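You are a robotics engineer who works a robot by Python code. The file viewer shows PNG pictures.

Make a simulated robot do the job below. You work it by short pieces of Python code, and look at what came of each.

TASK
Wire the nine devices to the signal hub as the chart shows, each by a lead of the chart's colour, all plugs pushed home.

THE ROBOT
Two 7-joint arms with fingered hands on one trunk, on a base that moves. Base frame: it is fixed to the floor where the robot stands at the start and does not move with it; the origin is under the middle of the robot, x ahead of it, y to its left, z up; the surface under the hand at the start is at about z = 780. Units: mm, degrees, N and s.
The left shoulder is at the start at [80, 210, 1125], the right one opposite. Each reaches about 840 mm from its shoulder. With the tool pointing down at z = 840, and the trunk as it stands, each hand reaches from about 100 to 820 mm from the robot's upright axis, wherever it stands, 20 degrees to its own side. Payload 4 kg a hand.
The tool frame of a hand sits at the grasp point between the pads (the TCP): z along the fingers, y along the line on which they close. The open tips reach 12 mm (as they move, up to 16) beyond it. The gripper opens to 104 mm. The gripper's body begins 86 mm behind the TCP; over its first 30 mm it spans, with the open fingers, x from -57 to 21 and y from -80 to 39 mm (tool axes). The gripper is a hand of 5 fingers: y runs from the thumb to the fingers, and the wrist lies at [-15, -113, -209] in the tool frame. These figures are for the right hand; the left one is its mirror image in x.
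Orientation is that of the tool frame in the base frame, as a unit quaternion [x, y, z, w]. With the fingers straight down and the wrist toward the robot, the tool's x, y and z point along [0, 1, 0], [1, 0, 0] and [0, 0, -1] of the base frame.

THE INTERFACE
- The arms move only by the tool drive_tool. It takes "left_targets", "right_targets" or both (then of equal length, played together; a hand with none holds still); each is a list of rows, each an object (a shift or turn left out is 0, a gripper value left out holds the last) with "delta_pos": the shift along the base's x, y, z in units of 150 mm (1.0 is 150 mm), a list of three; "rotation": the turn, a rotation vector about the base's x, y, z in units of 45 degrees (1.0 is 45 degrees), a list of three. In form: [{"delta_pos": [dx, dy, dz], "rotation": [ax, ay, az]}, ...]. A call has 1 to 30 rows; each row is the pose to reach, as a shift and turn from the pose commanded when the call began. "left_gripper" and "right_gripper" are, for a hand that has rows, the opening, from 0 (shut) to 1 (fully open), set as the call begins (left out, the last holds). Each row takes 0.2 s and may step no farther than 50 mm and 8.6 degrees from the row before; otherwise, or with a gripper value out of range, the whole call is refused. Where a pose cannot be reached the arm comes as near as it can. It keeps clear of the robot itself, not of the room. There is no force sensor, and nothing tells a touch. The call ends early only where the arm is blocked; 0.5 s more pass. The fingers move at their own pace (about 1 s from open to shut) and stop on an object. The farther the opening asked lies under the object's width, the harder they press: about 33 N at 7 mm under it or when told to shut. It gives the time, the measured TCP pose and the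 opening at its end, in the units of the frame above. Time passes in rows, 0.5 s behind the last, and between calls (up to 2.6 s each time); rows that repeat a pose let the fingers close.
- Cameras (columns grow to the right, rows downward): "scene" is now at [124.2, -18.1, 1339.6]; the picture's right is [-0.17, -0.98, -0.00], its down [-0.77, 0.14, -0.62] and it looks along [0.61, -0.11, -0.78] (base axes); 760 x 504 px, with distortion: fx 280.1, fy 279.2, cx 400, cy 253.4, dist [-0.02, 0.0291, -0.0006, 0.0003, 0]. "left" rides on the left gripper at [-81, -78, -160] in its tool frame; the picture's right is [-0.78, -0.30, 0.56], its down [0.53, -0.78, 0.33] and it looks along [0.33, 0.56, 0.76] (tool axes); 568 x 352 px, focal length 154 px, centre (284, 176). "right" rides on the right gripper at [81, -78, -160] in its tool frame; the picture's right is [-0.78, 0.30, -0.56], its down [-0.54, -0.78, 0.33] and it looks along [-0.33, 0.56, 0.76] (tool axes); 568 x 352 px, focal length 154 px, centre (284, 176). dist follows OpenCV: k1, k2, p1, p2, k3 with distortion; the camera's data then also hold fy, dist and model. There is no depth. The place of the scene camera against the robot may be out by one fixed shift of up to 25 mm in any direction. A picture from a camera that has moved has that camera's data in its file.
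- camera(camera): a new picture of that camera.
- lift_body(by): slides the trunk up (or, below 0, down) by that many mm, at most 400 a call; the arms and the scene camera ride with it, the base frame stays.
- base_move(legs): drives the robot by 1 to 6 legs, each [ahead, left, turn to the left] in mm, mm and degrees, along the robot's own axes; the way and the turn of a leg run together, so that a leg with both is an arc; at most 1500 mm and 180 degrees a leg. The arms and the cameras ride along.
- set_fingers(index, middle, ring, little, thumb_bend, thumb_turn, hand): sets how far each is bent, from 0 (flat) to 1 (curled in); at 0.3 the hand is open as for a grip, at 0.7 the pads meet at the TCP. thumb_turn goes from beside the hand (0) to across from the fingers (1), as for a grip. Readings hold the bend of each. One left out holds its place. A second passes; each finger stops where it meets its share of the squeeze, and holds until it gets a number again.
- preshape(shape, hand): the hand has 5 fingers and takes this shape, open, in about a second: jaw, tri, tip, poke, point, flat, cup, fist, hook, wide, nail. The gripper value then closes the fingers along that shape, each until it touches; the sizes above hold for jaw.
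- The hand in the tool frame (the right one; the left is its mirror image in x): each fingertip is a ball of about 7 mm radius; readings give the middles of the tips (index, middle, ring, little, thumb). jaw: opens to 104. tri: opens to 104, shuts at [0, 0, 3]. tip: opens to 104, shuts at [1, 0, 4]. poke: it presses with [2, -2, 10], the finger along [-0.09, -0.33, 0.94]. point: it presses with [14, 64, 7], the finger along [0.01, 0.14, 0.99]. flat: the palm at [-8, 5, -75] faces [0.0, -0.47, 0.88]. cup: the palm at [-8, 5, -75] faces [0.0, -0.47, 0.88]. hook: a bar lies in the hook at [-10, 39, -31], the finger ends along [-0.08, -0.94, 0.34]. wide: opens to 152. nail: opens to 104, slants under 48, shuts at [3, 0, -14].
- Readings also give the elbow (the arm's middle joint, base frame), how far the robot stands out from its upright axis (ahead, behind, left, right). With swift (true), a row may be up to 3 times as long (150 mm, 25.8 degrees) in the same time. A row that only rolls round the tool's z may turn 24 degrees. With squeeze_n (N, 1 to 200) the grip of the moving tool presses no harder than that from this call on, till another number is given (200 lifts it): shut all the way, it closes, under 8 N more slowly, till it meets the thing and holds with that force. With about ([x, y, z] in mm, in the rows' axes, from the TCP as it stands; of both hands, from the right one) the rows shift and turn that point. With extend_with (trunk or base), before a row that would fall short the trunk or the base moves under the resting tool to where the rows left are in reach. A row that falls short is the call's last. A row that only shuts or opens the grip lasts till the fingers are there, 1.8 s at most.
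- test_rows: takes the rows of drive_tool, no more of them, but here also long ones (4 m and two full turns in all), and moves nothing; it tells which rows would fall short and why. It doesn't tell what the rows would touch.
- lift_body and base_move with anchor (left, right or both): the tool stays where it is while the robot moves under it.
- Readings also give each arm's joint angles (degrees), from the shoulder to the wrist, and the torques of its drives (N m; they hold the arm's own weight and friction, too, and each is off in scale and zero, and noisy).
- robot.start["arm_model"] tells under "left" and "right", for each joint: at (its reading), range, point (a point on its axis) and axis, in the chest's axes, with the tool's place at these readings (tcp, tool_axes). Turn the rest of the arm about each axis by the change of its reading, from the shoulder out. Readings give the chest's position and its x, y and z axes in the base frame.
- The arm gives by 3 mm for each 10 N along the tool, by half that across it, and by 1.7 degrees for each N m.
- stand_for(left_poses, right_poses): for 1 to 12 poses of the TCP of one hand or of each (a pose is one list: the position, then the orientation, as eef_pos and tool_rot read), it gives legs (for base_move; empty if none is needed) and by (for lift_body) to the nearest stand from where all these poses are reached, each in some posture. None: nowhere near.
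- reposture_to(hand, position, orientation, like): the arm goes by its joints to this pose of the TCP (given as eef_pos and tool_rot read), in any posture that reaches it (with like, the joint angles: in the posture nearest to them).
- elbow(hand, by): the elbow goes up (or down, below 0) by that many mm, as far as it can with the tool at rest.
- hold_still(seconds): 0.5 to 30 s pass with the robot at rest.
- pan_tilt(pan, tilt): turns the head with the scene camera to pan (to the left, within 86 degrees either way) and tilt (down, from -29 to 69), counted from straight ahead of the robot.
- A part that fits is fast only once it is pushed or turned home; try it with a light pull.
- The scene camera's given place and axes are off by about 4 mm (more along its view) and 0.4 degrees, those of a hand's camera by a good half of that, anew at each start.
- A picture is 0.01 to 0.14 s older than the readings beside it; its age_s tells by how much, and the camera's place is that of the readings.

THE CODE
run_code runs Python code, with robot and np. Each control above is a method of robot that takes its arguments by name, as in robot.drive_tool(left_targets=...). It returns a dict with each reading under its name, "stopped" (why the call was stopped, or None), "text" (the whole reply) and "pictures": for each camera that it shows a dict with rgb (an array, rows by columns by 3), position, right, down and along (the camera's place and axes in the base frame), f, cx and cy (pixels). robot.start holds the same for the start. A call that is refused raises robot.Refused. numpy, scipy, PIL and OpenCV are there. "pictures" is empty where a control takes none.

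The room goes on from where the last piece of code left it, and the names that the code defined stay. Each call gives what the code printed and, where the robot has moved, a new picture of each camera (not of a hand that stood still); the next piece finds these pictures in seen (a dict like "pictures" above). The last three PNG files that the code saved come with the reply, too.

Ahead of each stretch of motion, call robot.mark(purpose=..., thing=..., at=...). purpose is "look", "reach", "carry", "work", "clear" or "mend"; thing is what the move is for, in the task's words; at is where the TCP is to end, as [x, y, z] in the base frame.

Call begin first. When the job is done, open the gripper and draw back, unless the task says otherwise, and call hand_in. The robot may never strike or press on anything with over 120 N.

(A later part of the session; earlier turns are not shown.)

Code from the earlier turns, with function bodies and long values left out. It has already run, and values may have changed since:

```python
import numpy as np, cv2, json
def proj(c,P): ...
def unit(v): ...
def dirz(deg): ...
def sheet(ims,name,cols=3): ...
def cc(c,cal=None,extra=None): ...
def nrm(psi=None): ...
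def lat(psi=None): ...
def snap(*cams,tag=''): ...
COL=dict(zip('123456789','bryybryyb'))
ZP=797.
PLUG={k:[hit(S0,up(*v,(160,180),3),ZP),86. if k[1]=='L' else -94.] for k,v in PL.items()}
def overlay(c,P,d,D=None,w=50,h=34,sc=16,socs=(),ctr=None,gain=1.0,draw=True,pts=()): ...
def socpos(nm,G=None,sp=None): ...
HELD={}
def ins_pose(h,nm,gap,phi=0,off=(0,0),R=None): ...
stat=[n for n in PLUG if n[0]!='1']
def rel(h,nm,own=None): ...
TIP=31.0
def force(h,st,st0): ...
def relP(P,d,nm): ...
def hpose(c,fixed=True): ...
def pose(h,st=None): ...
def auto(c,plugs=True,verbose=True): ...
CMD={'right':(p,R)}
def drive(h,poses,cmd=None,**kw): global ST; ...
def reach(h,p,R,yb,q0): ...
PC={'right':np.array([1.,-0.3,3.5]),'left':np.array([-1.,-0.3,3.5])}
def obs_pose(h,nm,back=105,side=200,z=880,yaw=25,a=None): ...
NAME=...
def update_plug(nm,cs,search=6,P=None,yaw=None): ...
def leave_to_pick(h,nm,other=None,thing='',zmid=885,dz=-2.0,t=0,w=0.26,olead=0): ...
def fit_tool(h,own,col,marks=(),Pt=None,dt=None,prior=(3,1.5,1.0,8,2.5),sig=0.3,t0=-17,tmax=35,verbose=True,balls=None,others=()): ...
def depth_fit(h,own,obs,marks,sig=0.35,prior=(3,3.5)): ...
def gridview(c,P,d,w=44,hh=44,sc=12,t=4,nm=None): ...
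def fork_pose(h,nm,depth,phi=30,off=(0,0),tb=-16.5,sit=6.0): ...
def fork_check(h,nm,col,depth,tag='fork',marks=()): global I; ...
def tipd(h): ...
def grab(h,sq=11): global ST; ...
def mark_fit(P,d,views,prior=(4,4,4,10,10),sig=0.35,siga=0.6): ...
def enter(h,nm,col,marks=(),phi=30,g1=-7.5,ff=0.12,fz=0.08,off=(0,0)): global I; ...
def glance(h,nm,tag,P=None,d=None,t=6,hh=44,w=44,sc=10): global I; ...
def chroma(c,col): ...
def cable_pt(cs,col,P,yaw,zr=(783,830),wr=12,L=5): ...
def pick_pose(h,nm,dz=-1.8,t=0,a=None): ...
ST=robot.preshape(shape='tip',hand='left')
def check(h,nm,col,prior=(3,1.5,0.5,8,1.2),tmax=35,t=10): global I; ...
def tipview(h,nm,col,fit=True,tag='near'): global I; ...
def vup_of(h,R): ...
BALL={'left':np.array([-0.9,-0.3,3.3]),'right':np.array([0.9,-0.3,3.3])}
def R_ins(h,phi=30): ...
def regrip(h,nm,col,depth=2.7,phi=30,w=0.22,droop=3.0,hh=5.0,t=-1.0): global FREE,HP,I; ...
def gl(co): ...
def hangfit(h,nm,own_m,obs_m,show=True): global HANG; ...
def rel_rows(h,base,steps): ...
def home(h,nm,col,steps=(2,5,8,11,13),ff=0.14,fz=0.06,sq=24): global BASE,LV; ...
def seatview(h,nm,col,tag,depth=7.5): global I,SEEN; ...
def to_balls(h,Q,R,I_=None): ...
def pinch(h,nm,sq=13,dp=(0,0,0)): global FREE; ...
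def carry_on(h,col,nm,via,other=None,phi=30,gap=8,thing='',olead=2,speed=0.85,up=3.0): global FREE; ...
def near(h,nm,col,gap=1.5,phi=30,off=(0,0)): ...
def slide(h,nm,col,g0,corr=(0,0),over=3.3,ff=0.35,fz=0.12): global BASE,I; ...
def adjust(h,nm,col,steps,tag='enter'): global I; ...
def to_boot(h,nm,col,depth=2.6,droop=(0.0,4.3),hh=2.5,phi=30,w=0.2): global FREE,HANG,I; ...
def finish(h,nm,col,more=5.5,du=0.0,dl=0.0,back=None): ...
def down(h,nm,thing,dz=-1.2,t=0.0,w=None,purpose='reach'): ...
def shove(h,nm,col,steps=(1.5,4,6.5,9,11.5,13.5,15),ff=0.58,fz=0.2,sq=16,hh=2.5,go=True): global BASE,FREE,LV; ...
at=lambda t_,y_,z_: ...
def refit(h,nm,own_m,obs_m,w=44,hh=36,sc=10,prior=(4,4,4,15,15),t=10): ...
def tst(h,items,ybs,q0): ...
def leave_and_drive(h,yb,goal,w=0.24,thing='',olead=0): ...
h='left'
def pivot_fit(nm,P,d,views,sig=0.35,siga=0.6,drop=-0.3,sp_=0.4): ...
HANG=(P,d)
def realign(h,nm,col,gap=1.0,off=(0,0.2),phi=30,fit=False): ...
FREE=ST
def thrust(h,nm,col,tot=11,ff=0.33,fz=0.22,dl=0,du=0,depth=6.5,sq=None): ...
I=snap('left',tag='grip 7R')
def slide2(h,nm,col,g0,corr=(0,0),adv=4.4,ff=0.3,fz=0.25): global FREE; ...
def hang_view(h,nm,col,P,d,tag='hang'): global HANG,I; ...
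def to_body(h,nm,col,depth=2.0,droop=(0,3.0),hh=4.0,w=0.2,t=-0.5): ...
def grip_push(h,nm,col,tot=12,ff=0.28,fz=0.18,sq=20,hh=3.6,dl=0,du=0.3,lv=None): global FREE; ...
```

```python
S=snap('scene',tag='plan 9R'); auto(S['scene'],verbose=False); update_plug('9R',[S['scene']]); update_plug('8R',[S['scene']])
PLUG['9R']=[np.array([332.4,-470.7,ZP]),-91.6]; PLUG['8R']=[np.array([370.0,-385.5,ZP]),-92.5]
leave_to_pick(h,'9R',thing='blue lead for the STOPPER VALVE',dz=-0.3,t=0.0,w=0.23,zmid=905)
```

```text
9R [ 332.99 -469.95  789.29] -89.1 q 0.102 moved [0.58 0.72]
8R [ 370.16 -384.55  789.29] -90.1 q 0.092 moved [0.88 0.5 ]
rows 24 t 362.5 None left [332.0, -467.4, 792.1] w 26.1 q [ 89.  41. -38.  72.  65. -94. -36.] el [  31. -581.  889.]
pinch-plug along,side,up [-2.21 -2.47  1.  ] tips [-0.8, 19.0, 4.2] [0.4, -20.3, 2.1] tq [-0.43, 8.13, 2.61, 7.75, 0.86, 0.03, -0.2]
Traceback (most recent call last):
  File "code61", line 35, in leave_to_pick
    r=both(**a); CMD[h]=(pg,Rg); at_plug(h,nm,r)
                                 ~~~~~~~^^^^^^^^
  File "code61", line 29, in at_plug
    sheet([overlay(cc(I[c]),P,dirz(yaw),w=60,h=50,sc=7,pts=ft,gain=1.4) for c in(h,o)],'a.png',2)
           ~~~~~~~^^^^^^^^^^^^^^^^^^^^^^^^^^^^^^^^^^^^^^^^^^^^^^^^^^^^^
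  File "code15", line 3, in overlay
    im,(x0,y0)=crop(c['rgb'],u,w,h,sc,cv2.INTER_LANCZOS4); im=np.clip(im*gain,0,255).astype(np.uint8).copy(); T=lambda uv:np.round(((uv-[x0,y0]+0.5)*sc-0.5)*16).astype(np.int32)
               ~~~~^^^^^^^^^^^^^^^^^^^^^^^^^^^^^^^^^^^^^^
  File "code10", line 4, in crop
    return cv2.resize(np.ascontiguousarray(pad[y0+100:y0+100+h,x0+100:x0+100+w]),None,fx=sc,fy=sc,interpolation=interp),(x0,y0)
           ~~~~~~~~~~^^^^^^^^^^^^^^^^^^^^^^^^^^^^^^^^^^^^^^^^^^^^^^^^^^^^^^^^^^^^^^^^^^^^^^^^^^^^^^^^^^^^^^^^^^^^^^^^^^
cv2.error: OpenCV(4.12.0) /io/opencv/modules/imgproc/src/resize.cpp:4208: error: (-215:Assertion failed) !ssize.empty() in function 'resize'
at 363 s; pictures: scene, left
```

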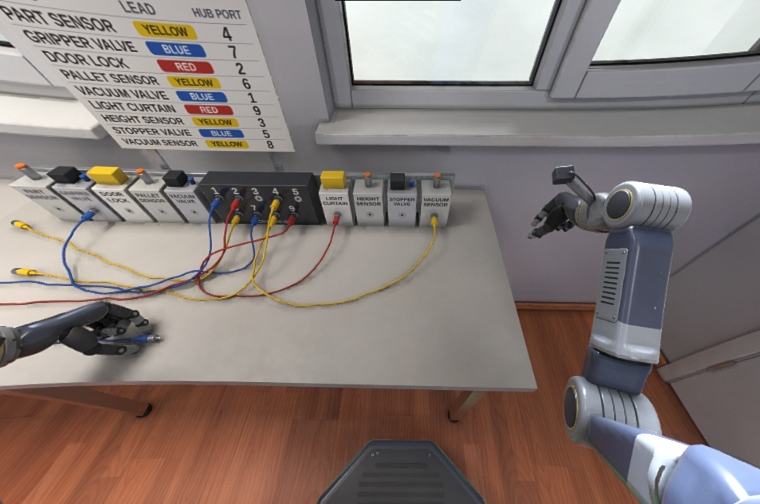

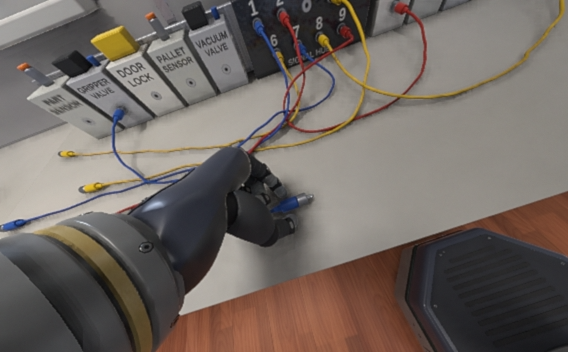

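```python
def at_plug(h,nm,r,show=True):
    global I
    I=snap(h,'scene',tag='at '+nm)
    if nm in stat: stat.remove(nm)
    for c in I.values(): auto(c,verbose=False)
    p,R=pose(h); P,yaw=PLUG[nm]; q=p+R@PC[h]-P; d=dirz(yaw); s_=np.cross([0,0,1.],d); print('pinch-plug along,side,up',np.array([q@d,q@s_,q[2]]),'tips',r[h+'_fingertips'][0],r[h+'_fingertips'][4])
    p,R=hpose(I[h]); Pt,dt=fit_tool(h,I[h],COL[nm[0]],Pt=R.T@(P-p),dt=R.T@d,prior=(2.5,2.5,0.3,4,0.4),verbose=False); P2,d2=p+R@Pt,R@dt; q=p+R@PC[h]-P2
    print('seen:',np.array([q@d,q@s_,q[2]]),'yaw',round(float(np.degrees(np.arctan2(d2[1],d2[0]))-yaw),1),'fix',I[h]['fix'][:3])
    ft=[p+R@np.array(r[h+'_fingertips'][i]) for i in(0,4)]
    sheet([overlay(cc(I[h]),P,d,w=60,h=50,sc=7,pts=ft,gain=1.4),overlay(cc(I[h]),P2,d2,w=60,h=50,sc=7,pts=ft,gain=1.4)],'a.png',2)
at_plug(h,'9R',ST)
```

```text
pinch-plug along,side,up [-2.2  -2.46  1.  ] tips [-0.8, 19.0, 4.2] [0.4, -20.3, 2.1]
seen: [-2.64 -1.28  0.97] yaw -5.9 fix [-0.63  0.68 -0.39]
at 363 s; pictures: a.png
```

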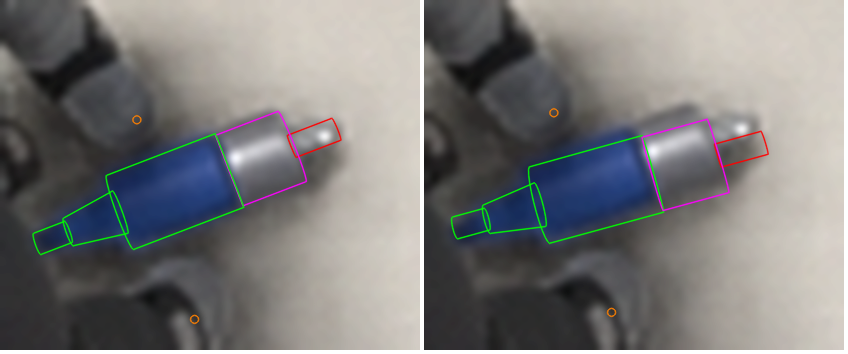

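```python
pinch(h,'9R',sq=12,dp=(1.5,2.8,-0.6))
```

```text
left t 363.2 None w 14.4 tips [-1.8, 13.0, 4.2] [0.7, -16.1, 3.9] F [-1.14  0.03 -1.2 ]
tip distance 29.1 ball heights [-0.5, -0.6]
HELD [-0.74 -0.55  3.5 ]
at 363 s; pictures: scene, left
```

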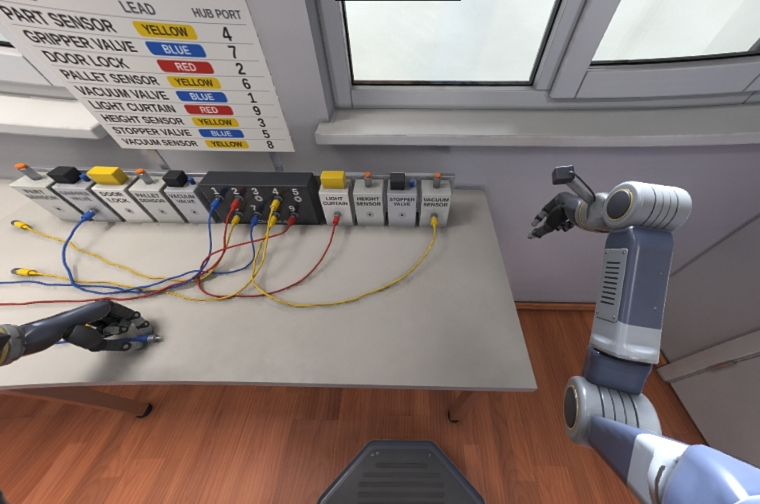

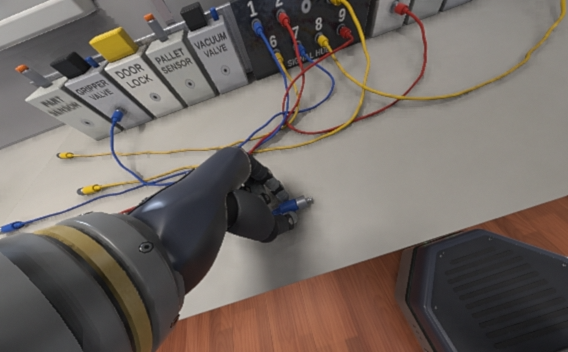

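```python
pinch(h,'9R',sq=12,dp=(0,0,0.7))
```

```text
left t 364.0 None w 10.0 tips [-0.7, 10.3, 4.0] [1.1, -13.8, 3.0] F [0.9  0.49 1.02]
tip distance 24.1 ball heights [-1.0, -0.2]
HELD [-0.91 -0.75  3.37]
at 364 s; pictures: scene
```

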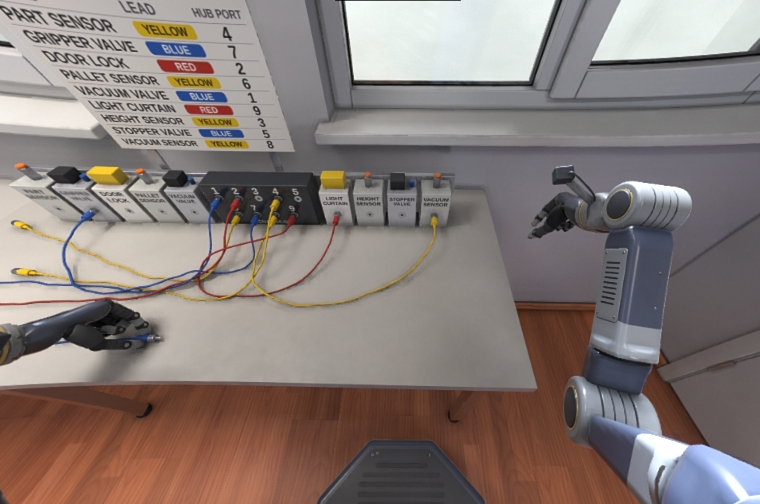

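```python
p0=CMD[h][0]; HELD[h]=(np.array([-1.0,0.5,3.8]),unit(np.array([-0.92,0,0.39])))
carry_on(h,'b','STOP',[(p0+[0,-3,14],0.0),(p0+[-14,-70,42],0.0),((305,-700,840),0.02),((315,-900,842),0.15),((395,-1005,846),0.55),((500,-1008,842),0.9)],other=[obs_pose('right','STOP',100,215,885,25)],olead=14,gap=8,up=0.7,thing='blue plug to the STOPPER VALVE',speed=0.9)
```

```text
rows 28 t 370.8 None left [588.3, -998.0, 830.8] w 8.9 q [-10.  59. -32.  52.  11. -95. 135.] el [ 278. -806.  958.] right [517.0, -1210.3, 884.6] w 26.2 q [ 20.  34. -19.  98.  12. -87.  37.] el [  151. -1250.   866.]
fix [ 1.04 -0.54  0.43] [-1.06  1.43 -0.62] tips [-0.7, 10.3, 4.0] [1.1, -13.8, 3.0] w 8.9
dx [-0.51 -1.19  0.   -2.86 -0.05] P [-0.53 -0.69  3.6 ] d [-91.92  -4.98  39.07] tip [-29.02  -2.23  15.71] score 16.3
STOP tip along,left,up [-7.49 -2.13  1.77] yaw -2.5 pitch 0.9
at 371 s; pictures: scene, right, left, a.png
```

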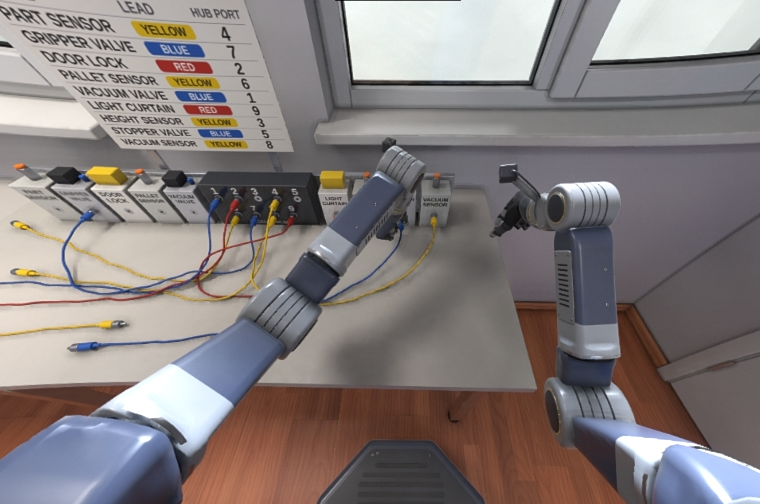

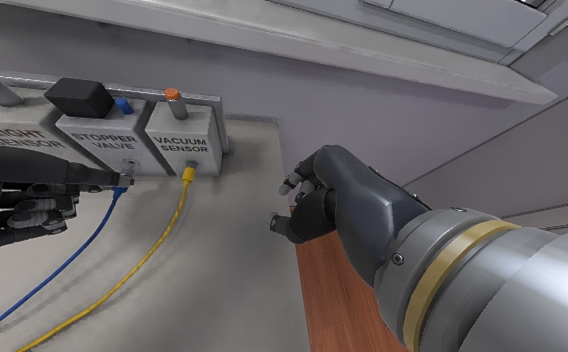

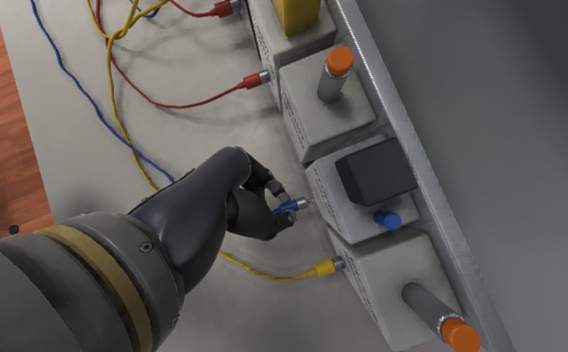

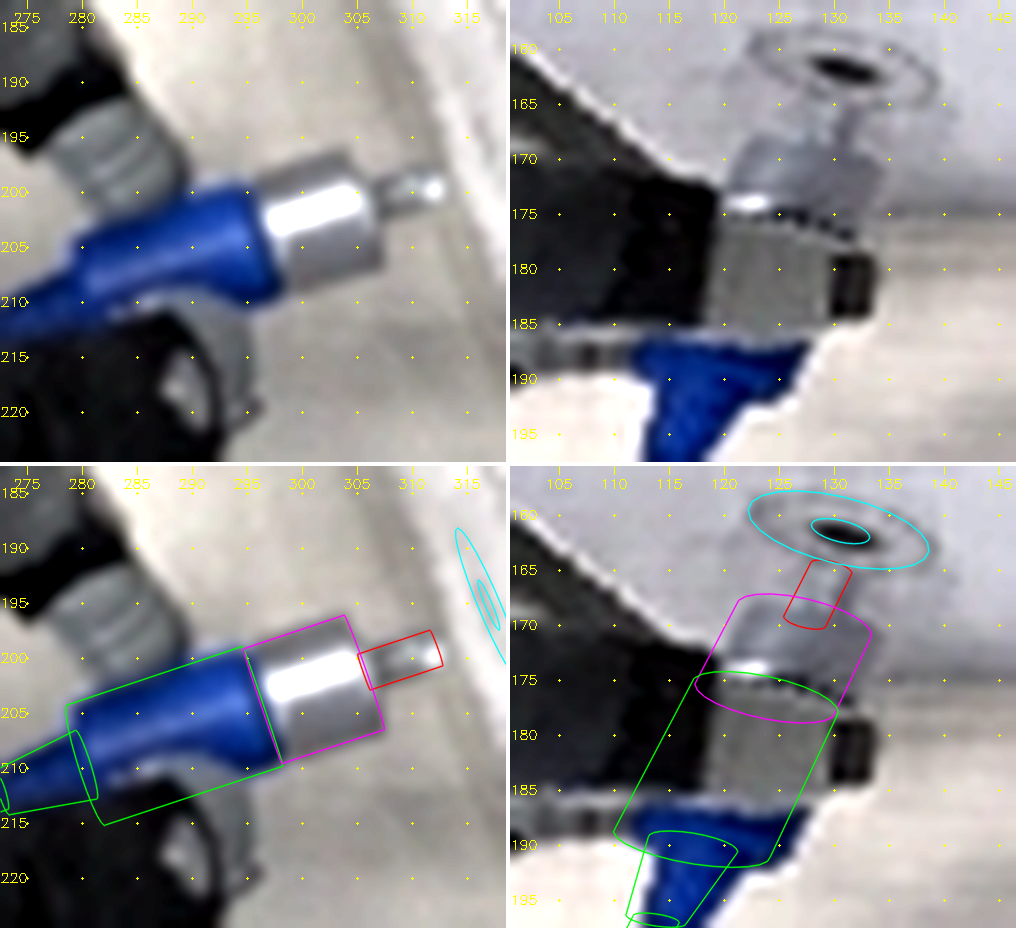

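```python
def dfix(h,nm,offs):
    """offs: [(t, pixels to the right across the axis)] in the watching camera"""
    o='left' if h=='right' else 'right'; p,R=hpose(I[h]); P,d=p+R@HELD[h][0],R@HELD[h][1]; k=cc(I[o]); a,b=proj(k,[P,P+20*d]); u=unit(b-a); n=np.array([-u[1],u[0]]); n*=np.sign(n[0])
    depth_fit(h,I[h],I[o],[(t,tuple(proj(k,[P+t*d])[0]+n*x)) for t,x in offs]); rel(h,nm,I[h])
dfix(h,'STOP',[(29,0.2),(17,0.4),(-9,1.2)])
near(h,'STOP','b',gap=1.8,off=(0.0,0.2))
```

```text
depth [ 1.32 -2.  ] res [ 0.01 -0.07  0.08] P [ 0.01 -0.19  4.68] d [-93.05  -6.28  36.07]
STOP tip along,left,up [-7.6  -2.15  1.53] yaw -2.2 pitch 2.9
STOP tip along,left,up [-7.6  -2.15  1.53] yaw -2.2 pitch 2.9
left t 372.4 None w 8.9 tips [-0.7, 10.3, 4.0] [1.1, -13.8, 3.0] F [-0.05  0.07  0.06]
hand: STOP tip along,left,up [-3.87  0.11  1.45] yaw 0.1 pitch 0.2
dx [ 0.66 -0.08  0.03  0.05  0.06] P [-0.61 -0.31  4.9 ] d [-93.1   -6.19  35.98] tip [-29.47  -2.23  16.05] score 16.1
plug: STOP tip along,left,up [-3.21  0.1   1.53] yaw 0.2 pitch 0.3
at 372 s; pictures: scene, left, a.png
```

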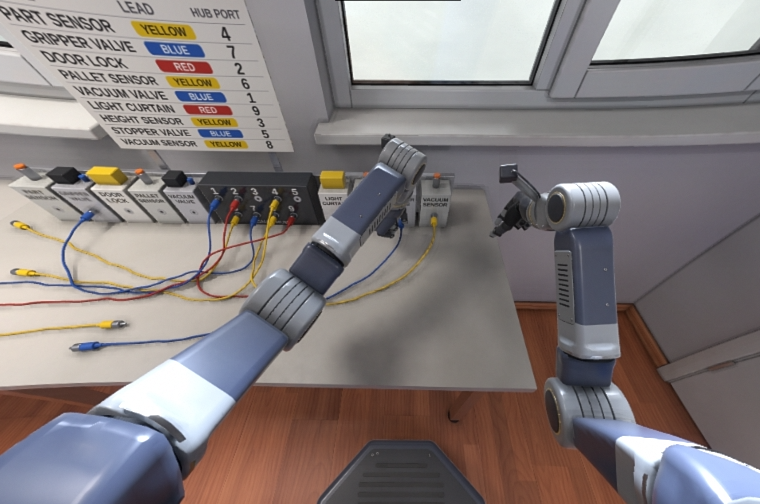

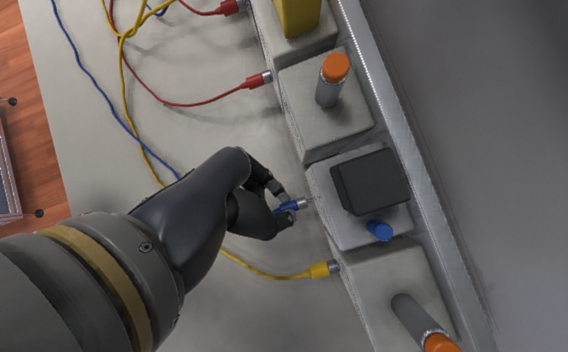

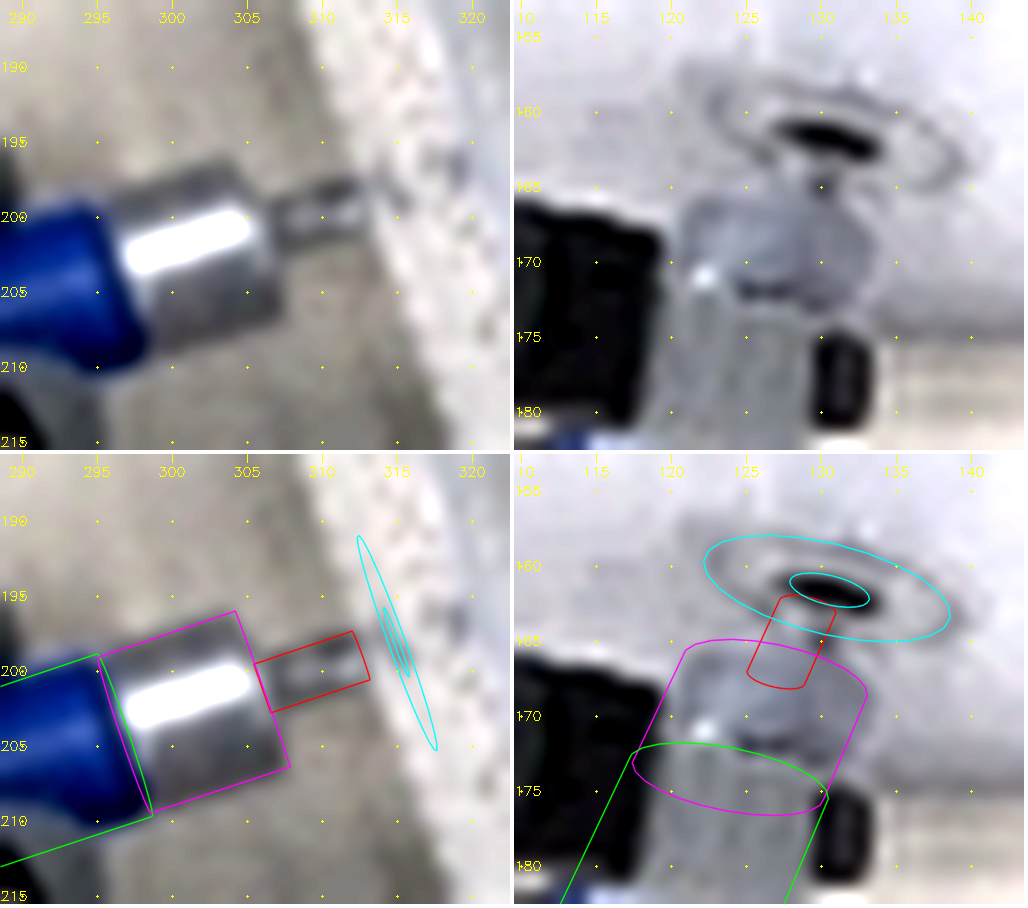

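```python
slide2(h,'STOP','b',3.2,corr=(0.0,-0.8),adv=5.0,ff=0.22,fz=0.2)
```

```text
left t 373.7 None w 9.1 tips [-0.7, 10.3, 4.0] [1.3, -11.8, 2.4] F [ 4.15 -0.56  0.96]
hand: STOP tip along,left,up [ 3.84 -0.62 -0.44] yaw 0.2 pitch 0.0
dx [-1.58  0.51  0.04  0.38  0.09] P [0.82 0.3  4.3 ] d [-93.19  -5.54  35.86] tip [-28.07  -1.42  15.42] score 12.6
plug: STOP tip along,left,up [ 2.26  0.04 -0.72] yaw 0.6 pitch -0.1
tipd 22.1
at 374 s; pictures: scene, left, a.png
```

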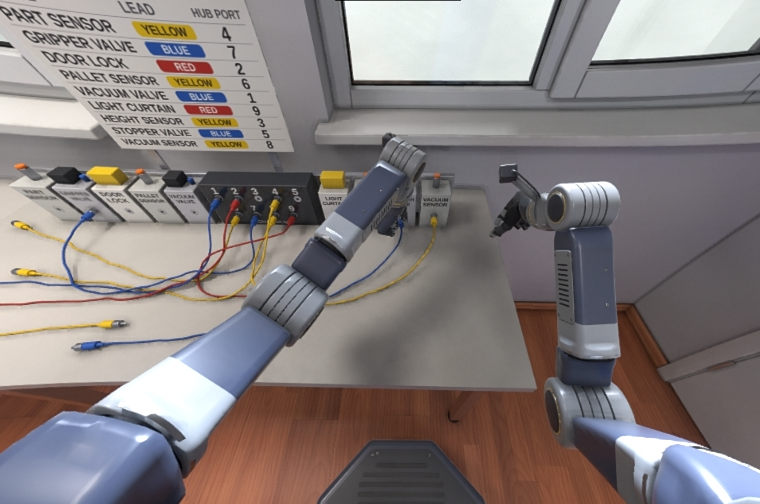

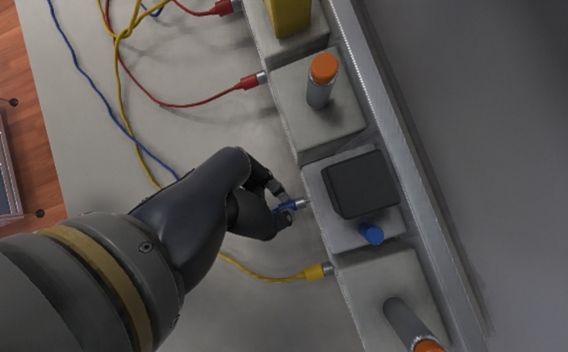

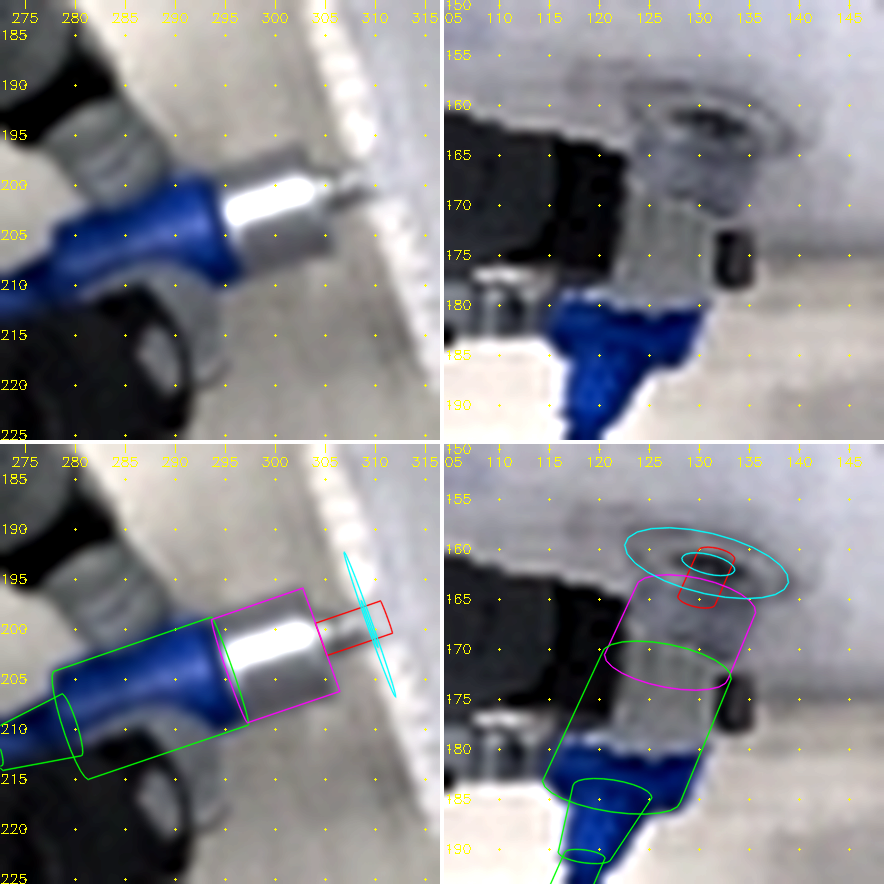

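```python
to_body(h,'STOP','b',depth=2.2,droop=(0.8,3.5))
```

```text
left t 375.5 None w 21.2 tips [0.5, 15.9, 3.9] [1.2, -17.9, 3.0] F [-0.08 -0.21 -0.44]
STOP tip along,left,up [ 2.12 -0.33 -0.53] body [-28.63   0.82  -4.26] yaw -2.1 pitch 6.9
plug centre from the balls: along 2.0, pinch axis 0.2, depth h 4.7
at 375 s; pictures: scene, left, a.png
```

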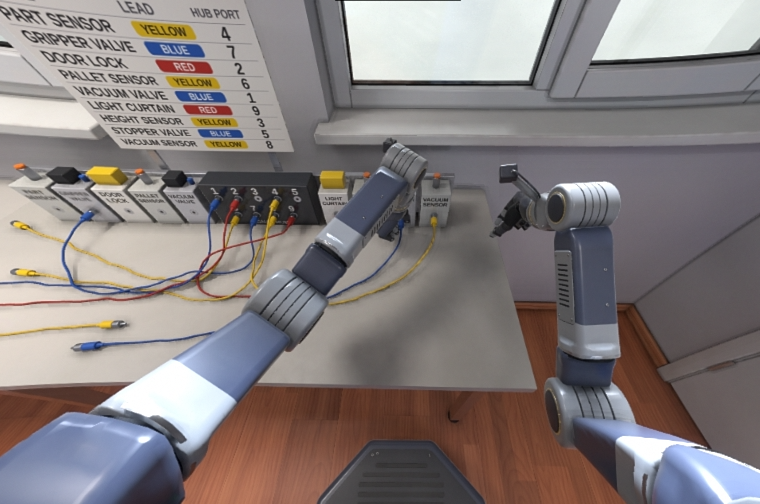

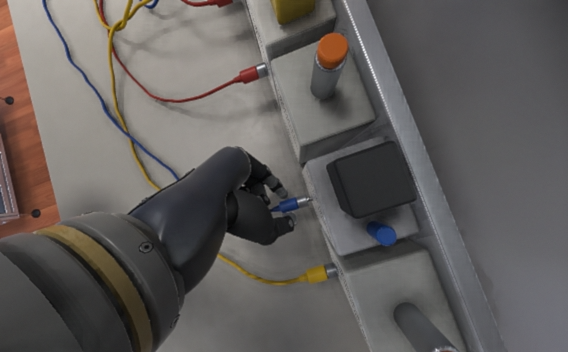

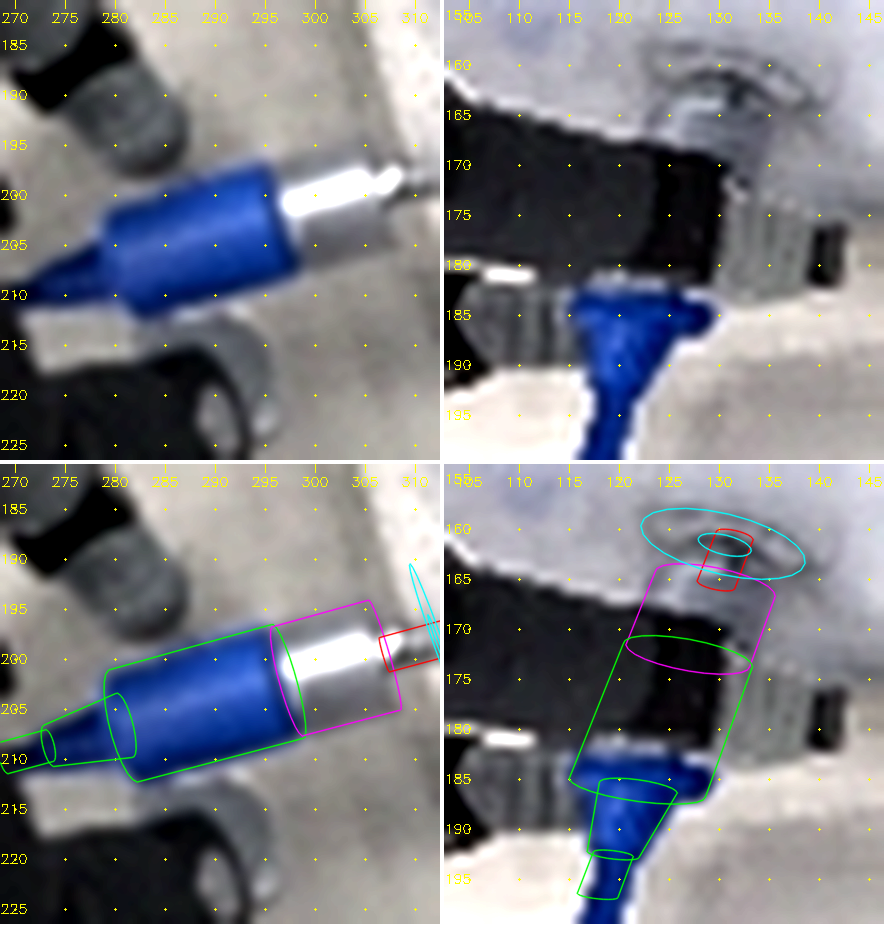

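```python
grip_push(h,'STOP','b',ff=0.22,fz=0.12,du=0.0)
```

```text
level by [-1.1   3.55]
left t 378.0 None w 9.2 tips [-0.9, 10.6, 3.5] [1.8, -10.9, 1.6] F [7.02 0.12 5.08]
tipd 21.5
STOP tip along,left,up [ 8.47 -0.01  0.1 ] body [-22.51   0.78  -0.37] yaw -1.5 pitch 0.9
balls mid [-23.3  -3.4  -3.7]
at 378 s; pictures: scene, left, a.png
```

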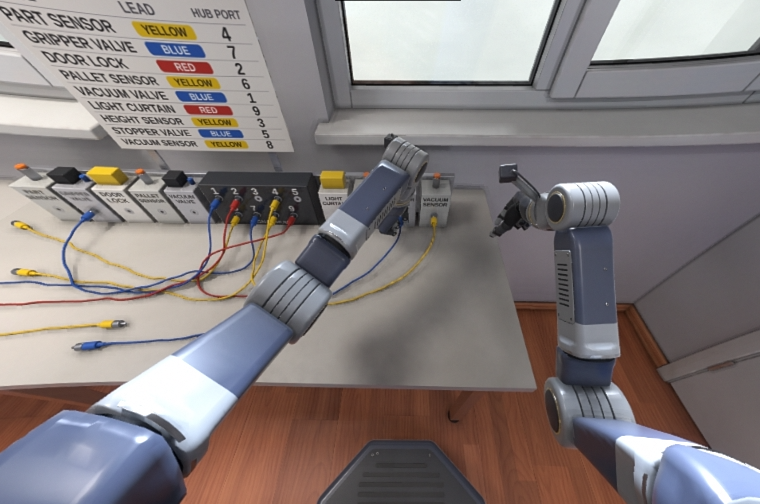

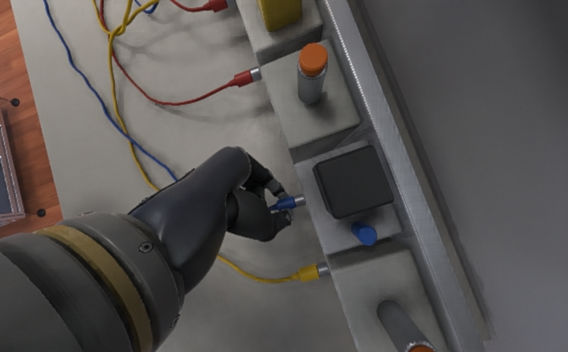

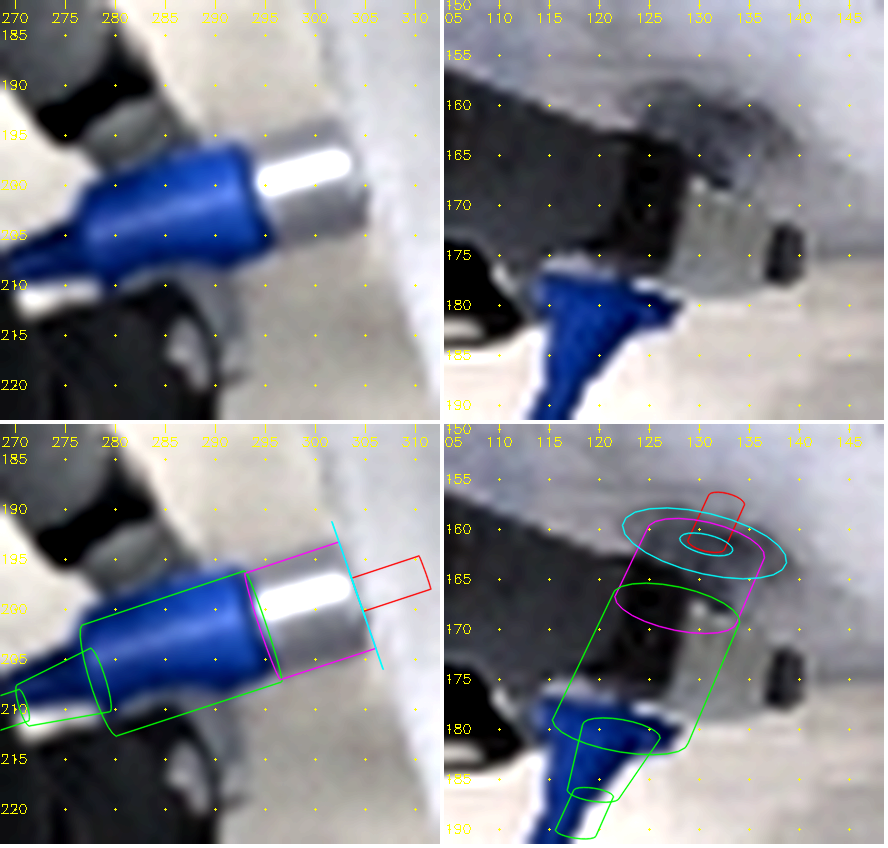

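```python
def finish(h,nm,col,more=4.5,du=0.0,dl=0.0,back=None):
    """last firm press, then a light pull"""
    sg=1 if h=='right' else -1; F0=max(force(h,ST,FREE)[0][0],0); b=F0*0.55+3 if back is None else back
    drive(h,rel_rows(h,CMD[h],[(more*.55,dl+sg*0.12*more,du),(more,dl+sg*0.25*more,du),(more,dl+sg*0.25*more,du),(-b*0.3,dl-sg*0.05*b,du-0.08*b),(-b,dl-sg*0.2*b,du-0.22*b)]),cmd=CMD[h]); seatview(h,nm,col,'home',7.8)
finish(h,'STOP','b',dl=-0.4,du=-0.9); print(tipd(h))
S=snap('scene',tag='plan 8R'); auto(S['scene'],verbose=False); update_plug('8R',[S['scene']])
```

```text
left t 379.6 None w 8.6 tips [-0.9, 10.6, 3.5] [-0.6, -12.3, 1.8] F [-2.81  1.53  2.  ]
STOP tip along,left,up [ 8.6   0.11 -0.02] body [-22.4   -0.     0.02] yaw 0.2 pitch -0.1
balls mid [-23.4  -5.   -3.4]
22.9
8R [ 370.22 -384.72  789.29] -89.5 q 0.087 moved [0.22 0.78]
at 380 s; pictures: scene, a.png
```

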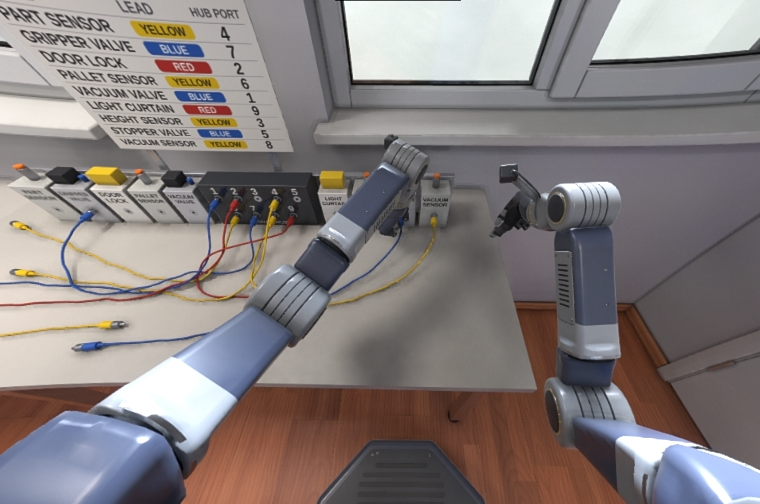

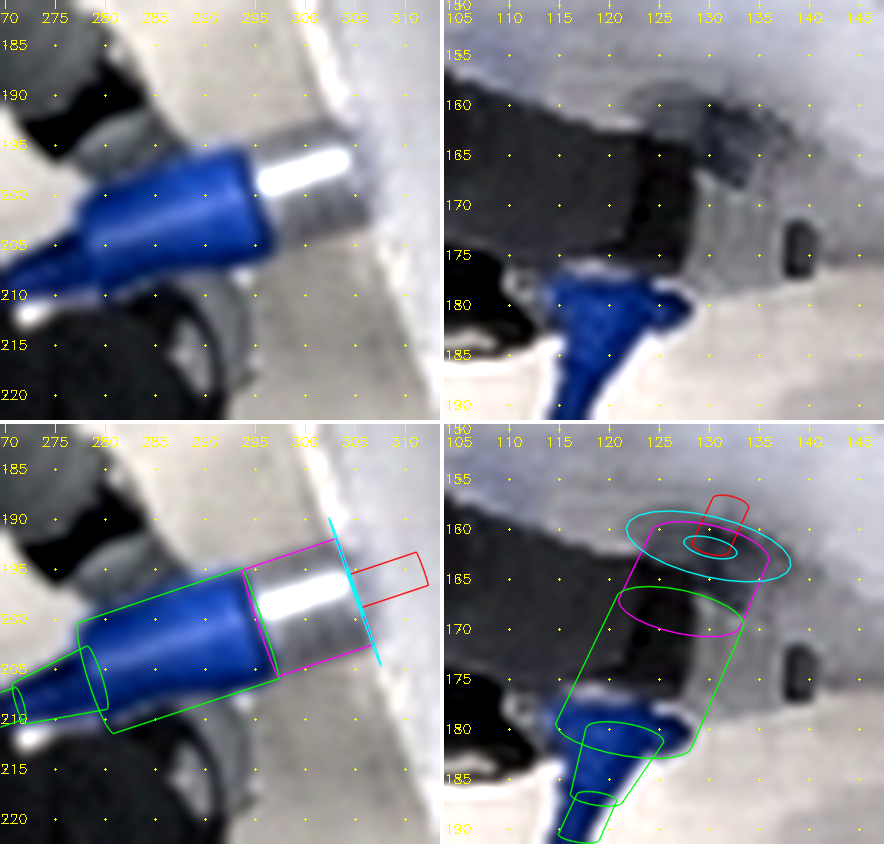

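```python
PLUG['8R']=[np.array([370.2,-385.3,ZP]),-92.0]
print(pose(h)[0]-CMD[h][0])
leave_to_pick(h,'8R',thing='yellow lead for the HEIGHT SENSOR',dz=-0.3,t=1.0,w=0.23,zmid=905)
```

```text
[ 0.82 -2.    0.11]
rows 24 t 385.4 None left [369.5, -381.0, 792.6] w 22.6 q [ 75.  57. -22.  39.  60. -92. -50.] el [  98. -533.  944.]
pinch-plug along,side,up [-1.88 -2.49  0.33] tips [-0.6, 18.5, 4.7] [0.5, -20.1, 3.2]
seen: [-1.44  0.41  0.31] yaw -2.7 fix [-0.03  0.18 -0.67]
at 385 s; pictures: scene, left, a.png
```

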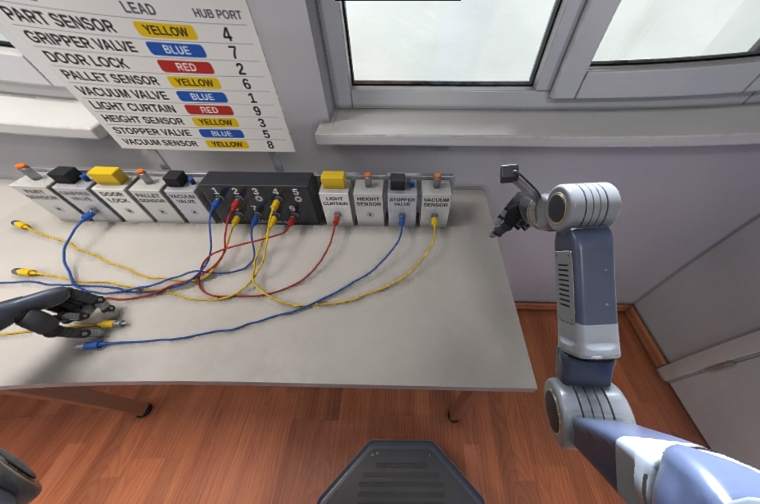

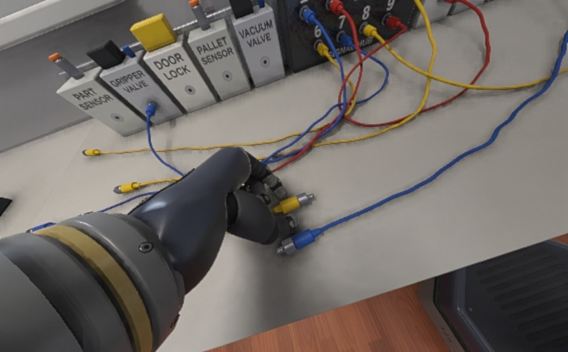

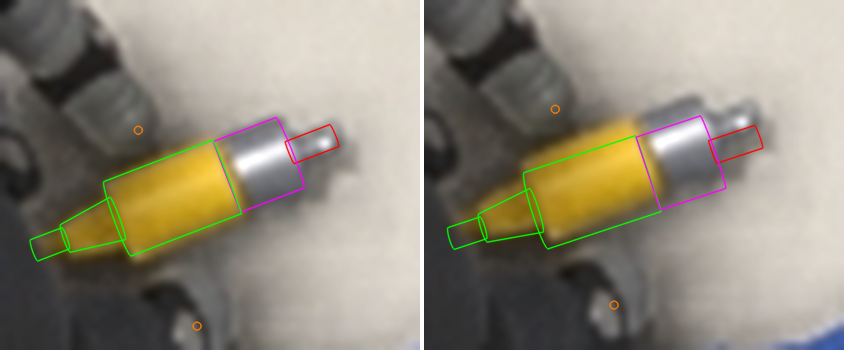

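```python
def pinch(h,nm,sq=12,dp=(0,0,0),rise=0.6):
    global FREE
    pc,Rc=CMD[h]; P,yaw=PLUG[nm]; d=dirz(yaw); FREE=ST; p1=pc+d*dp[0]+np.cross([0,0,1.],d)*dp[1]+[0,0,dp[2]]
    drive(h,[(p1,Rc),(p1,Rc),(p1+[0,0,rise*0.5],Rc),(p1+[0,0,rise],Rc)],cmd=CMD[h],**{h+'_gripper':0.0,'squeeze_n':sq})
    p,R=pose(h); print('tip distance',round(tipd(h),1),'ball heights',[round(float((p+R@np.array(ST[h+'_fingertips'][i]))[2]-ZP),1) for i in(0,4)])
    ti,tt=[np.array(ST[h+'_fingertips'][i]) for i in(0,4)]; Pt=R.T@(P-p); Pt[1]=(ti[1]+tt[1])/2+(1.3 if h=='left' else 0.0); HELD[h]=(Pt,unit(R.T@d*[1,0,1])); print('HELD',Pt)
pinch(h,'8R',dp=(1.5,2.6,-0.1))
```

```text
left t 387.4 None w 8.8 tips [-1.5, 11.5, 4.2] [0.5, -11.9, 2.1] F [ 0.63 -1.07  1.17]
tip distance 23.4 ball heights [0.1, 1.7]
HELD [0.64 1.1  3.67]
at 387 s; pictures: scene, left
```

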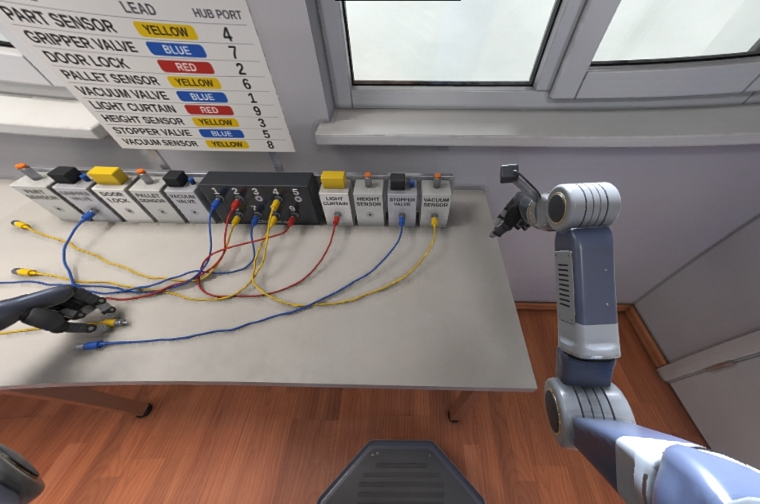

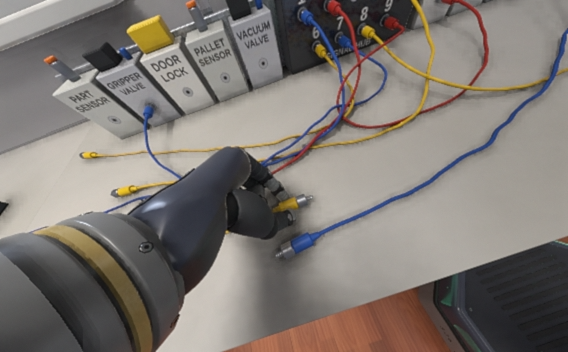

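```python
p0=CMD[h][0]
for phi in(10,15,20): print(phi,reach(h,*ins_pose(h,'HEIGHT',-9,phi),-971,[-10,59,-32,52,11,-95,135])[:2])
carry_on(h,'y','HEIGHT',[(p0+[0,-3,14],0.0),(p0+[-2,-70,42],0.0),((362,-620,840),0.02),((365,-810,842),0.15),((425,-910,846),0.55),((510,-920,844),0.9)],other=[obs_pose('right','HEIGHT',100,215,885,25)],olead=12,gap=8,up=0.7,phi=17,thing='yellow plug to the HEIGHT SENSOR',speed=0.9)
```

```text
10 (array([ -6.49,  62.66, -40.84,  44.28,   1.54, -96.8 , 128.91]), np.float64(7.79300057738718e-05))
15 (array([ -4.43,  61.39, -38.54,  47.35,   3.74, -95.91, 128.23]), np.float64(4.8036864235128176e-05))
20 (array([ -2.54,  60.11, -36.18,  49.97,   6.08, -94.86, 127.43]), np.float64(4.556584253278705e-05))
rows 28 t 394.1 None left [593.1, -915.6, 829.2] w 8.9 q [  -4.   56.  -34.   58.    0. -100.  127.] el [ 272. -780.  945.] right [520.5, -1126.3, 885.1] w 26.2 q [ 10.  35. -22.  98.   4. -88.  49.] el [  162. -1227.   869.]
fix [ 2.26 -1.05 -0.29] [-1.08  0.59 -0.1 ] tips [-1.5, 11.5, 4.2] [-1.9, -12.4, 3.3] w 8.9
dx [ 2.65  0.27  0.1  -0.7   0.11] P [-1.83  1.37  4.61] d [-92.04  -1.23  39.07] tip [-30.36   0.99  16.73] score 18.6
HEIGHT tip along,left,up [-7.82 -0.6  -0.72] yaw -0.8 pitch 0.6
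at 394 s; pictures: scene, right, left, a.png
```

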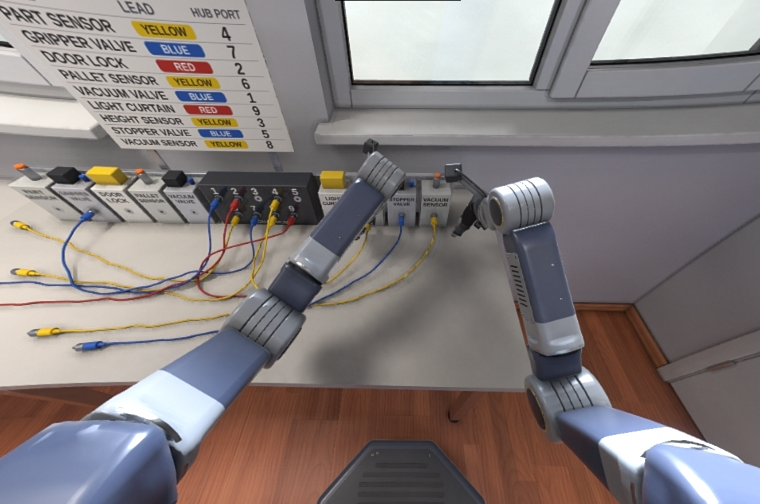

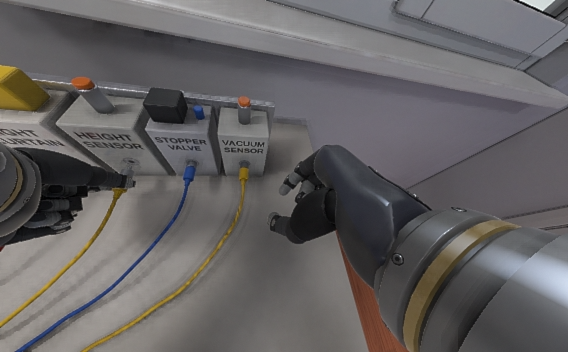

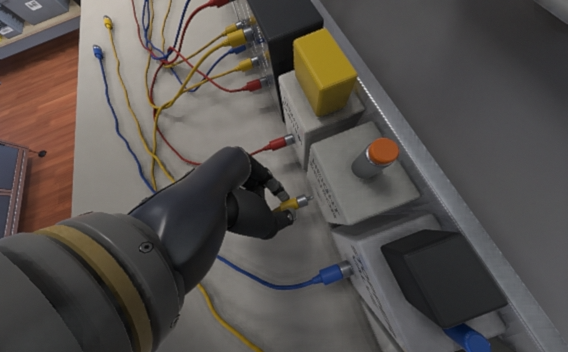

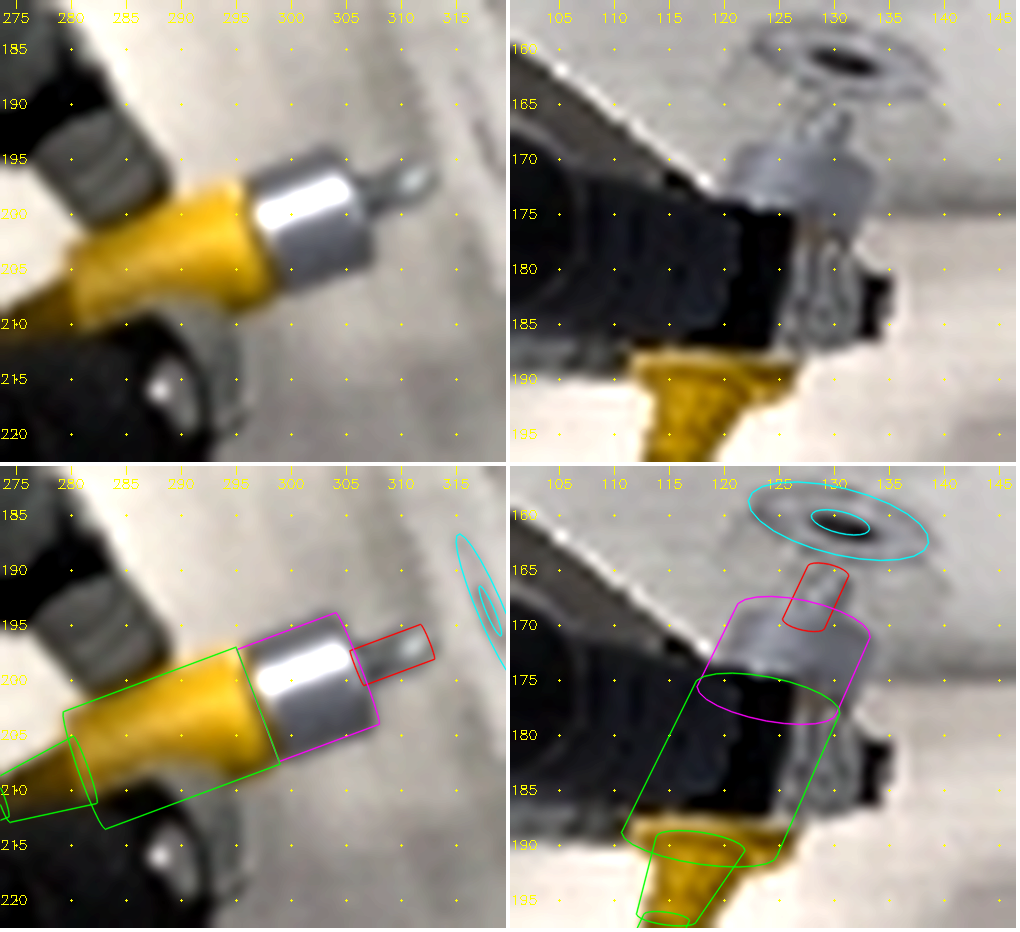

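```python
dfix(h,'HEIGHT',[(29,0.15),(17,0.4),(-9,0.7)])
near(h,'HEIGHT','y',gap=1.8,phi=17,off=(0.0,0.2))
```

```text
depth [ 1.12 -1.26] res [-0.07  0.05  0.05] P [-1.38  1.8   5.54] d [-92.8   -2.08  37.2 ]
HEIGHT tip along,left,up [-7.88 -0.56 -1.16] yaw -0.9 pitch 1.8
HEIGHT tip along,left,up [-7.88 -0.56 -1.16] yaw -0.9 pitch 1.8
left t 395.1 None w 8.8 tips [-0.7, 10.9, 5.1] [-1.9, -12.4, 3.3] F [ 0.08 -0.12  0.5 ]
hand: HEIGHT tip along,left,up [-0.87  0.47  0.89] yaw 0.0 pitch 0.2
dx [ 0.   -0.45  0.02 -0.88  0.05] P [-1.38  1.35  5.52] d [-92.79  -3.61  37.1 ] tip [-30.14   0.23  17.02] score 17.9
plug: HEIGHT tip along,left,up [-0.87 -0.4   1.2 ] yaw -0.8 pitch 0.5
at 395 s; pictures: scene, left, a.png
```

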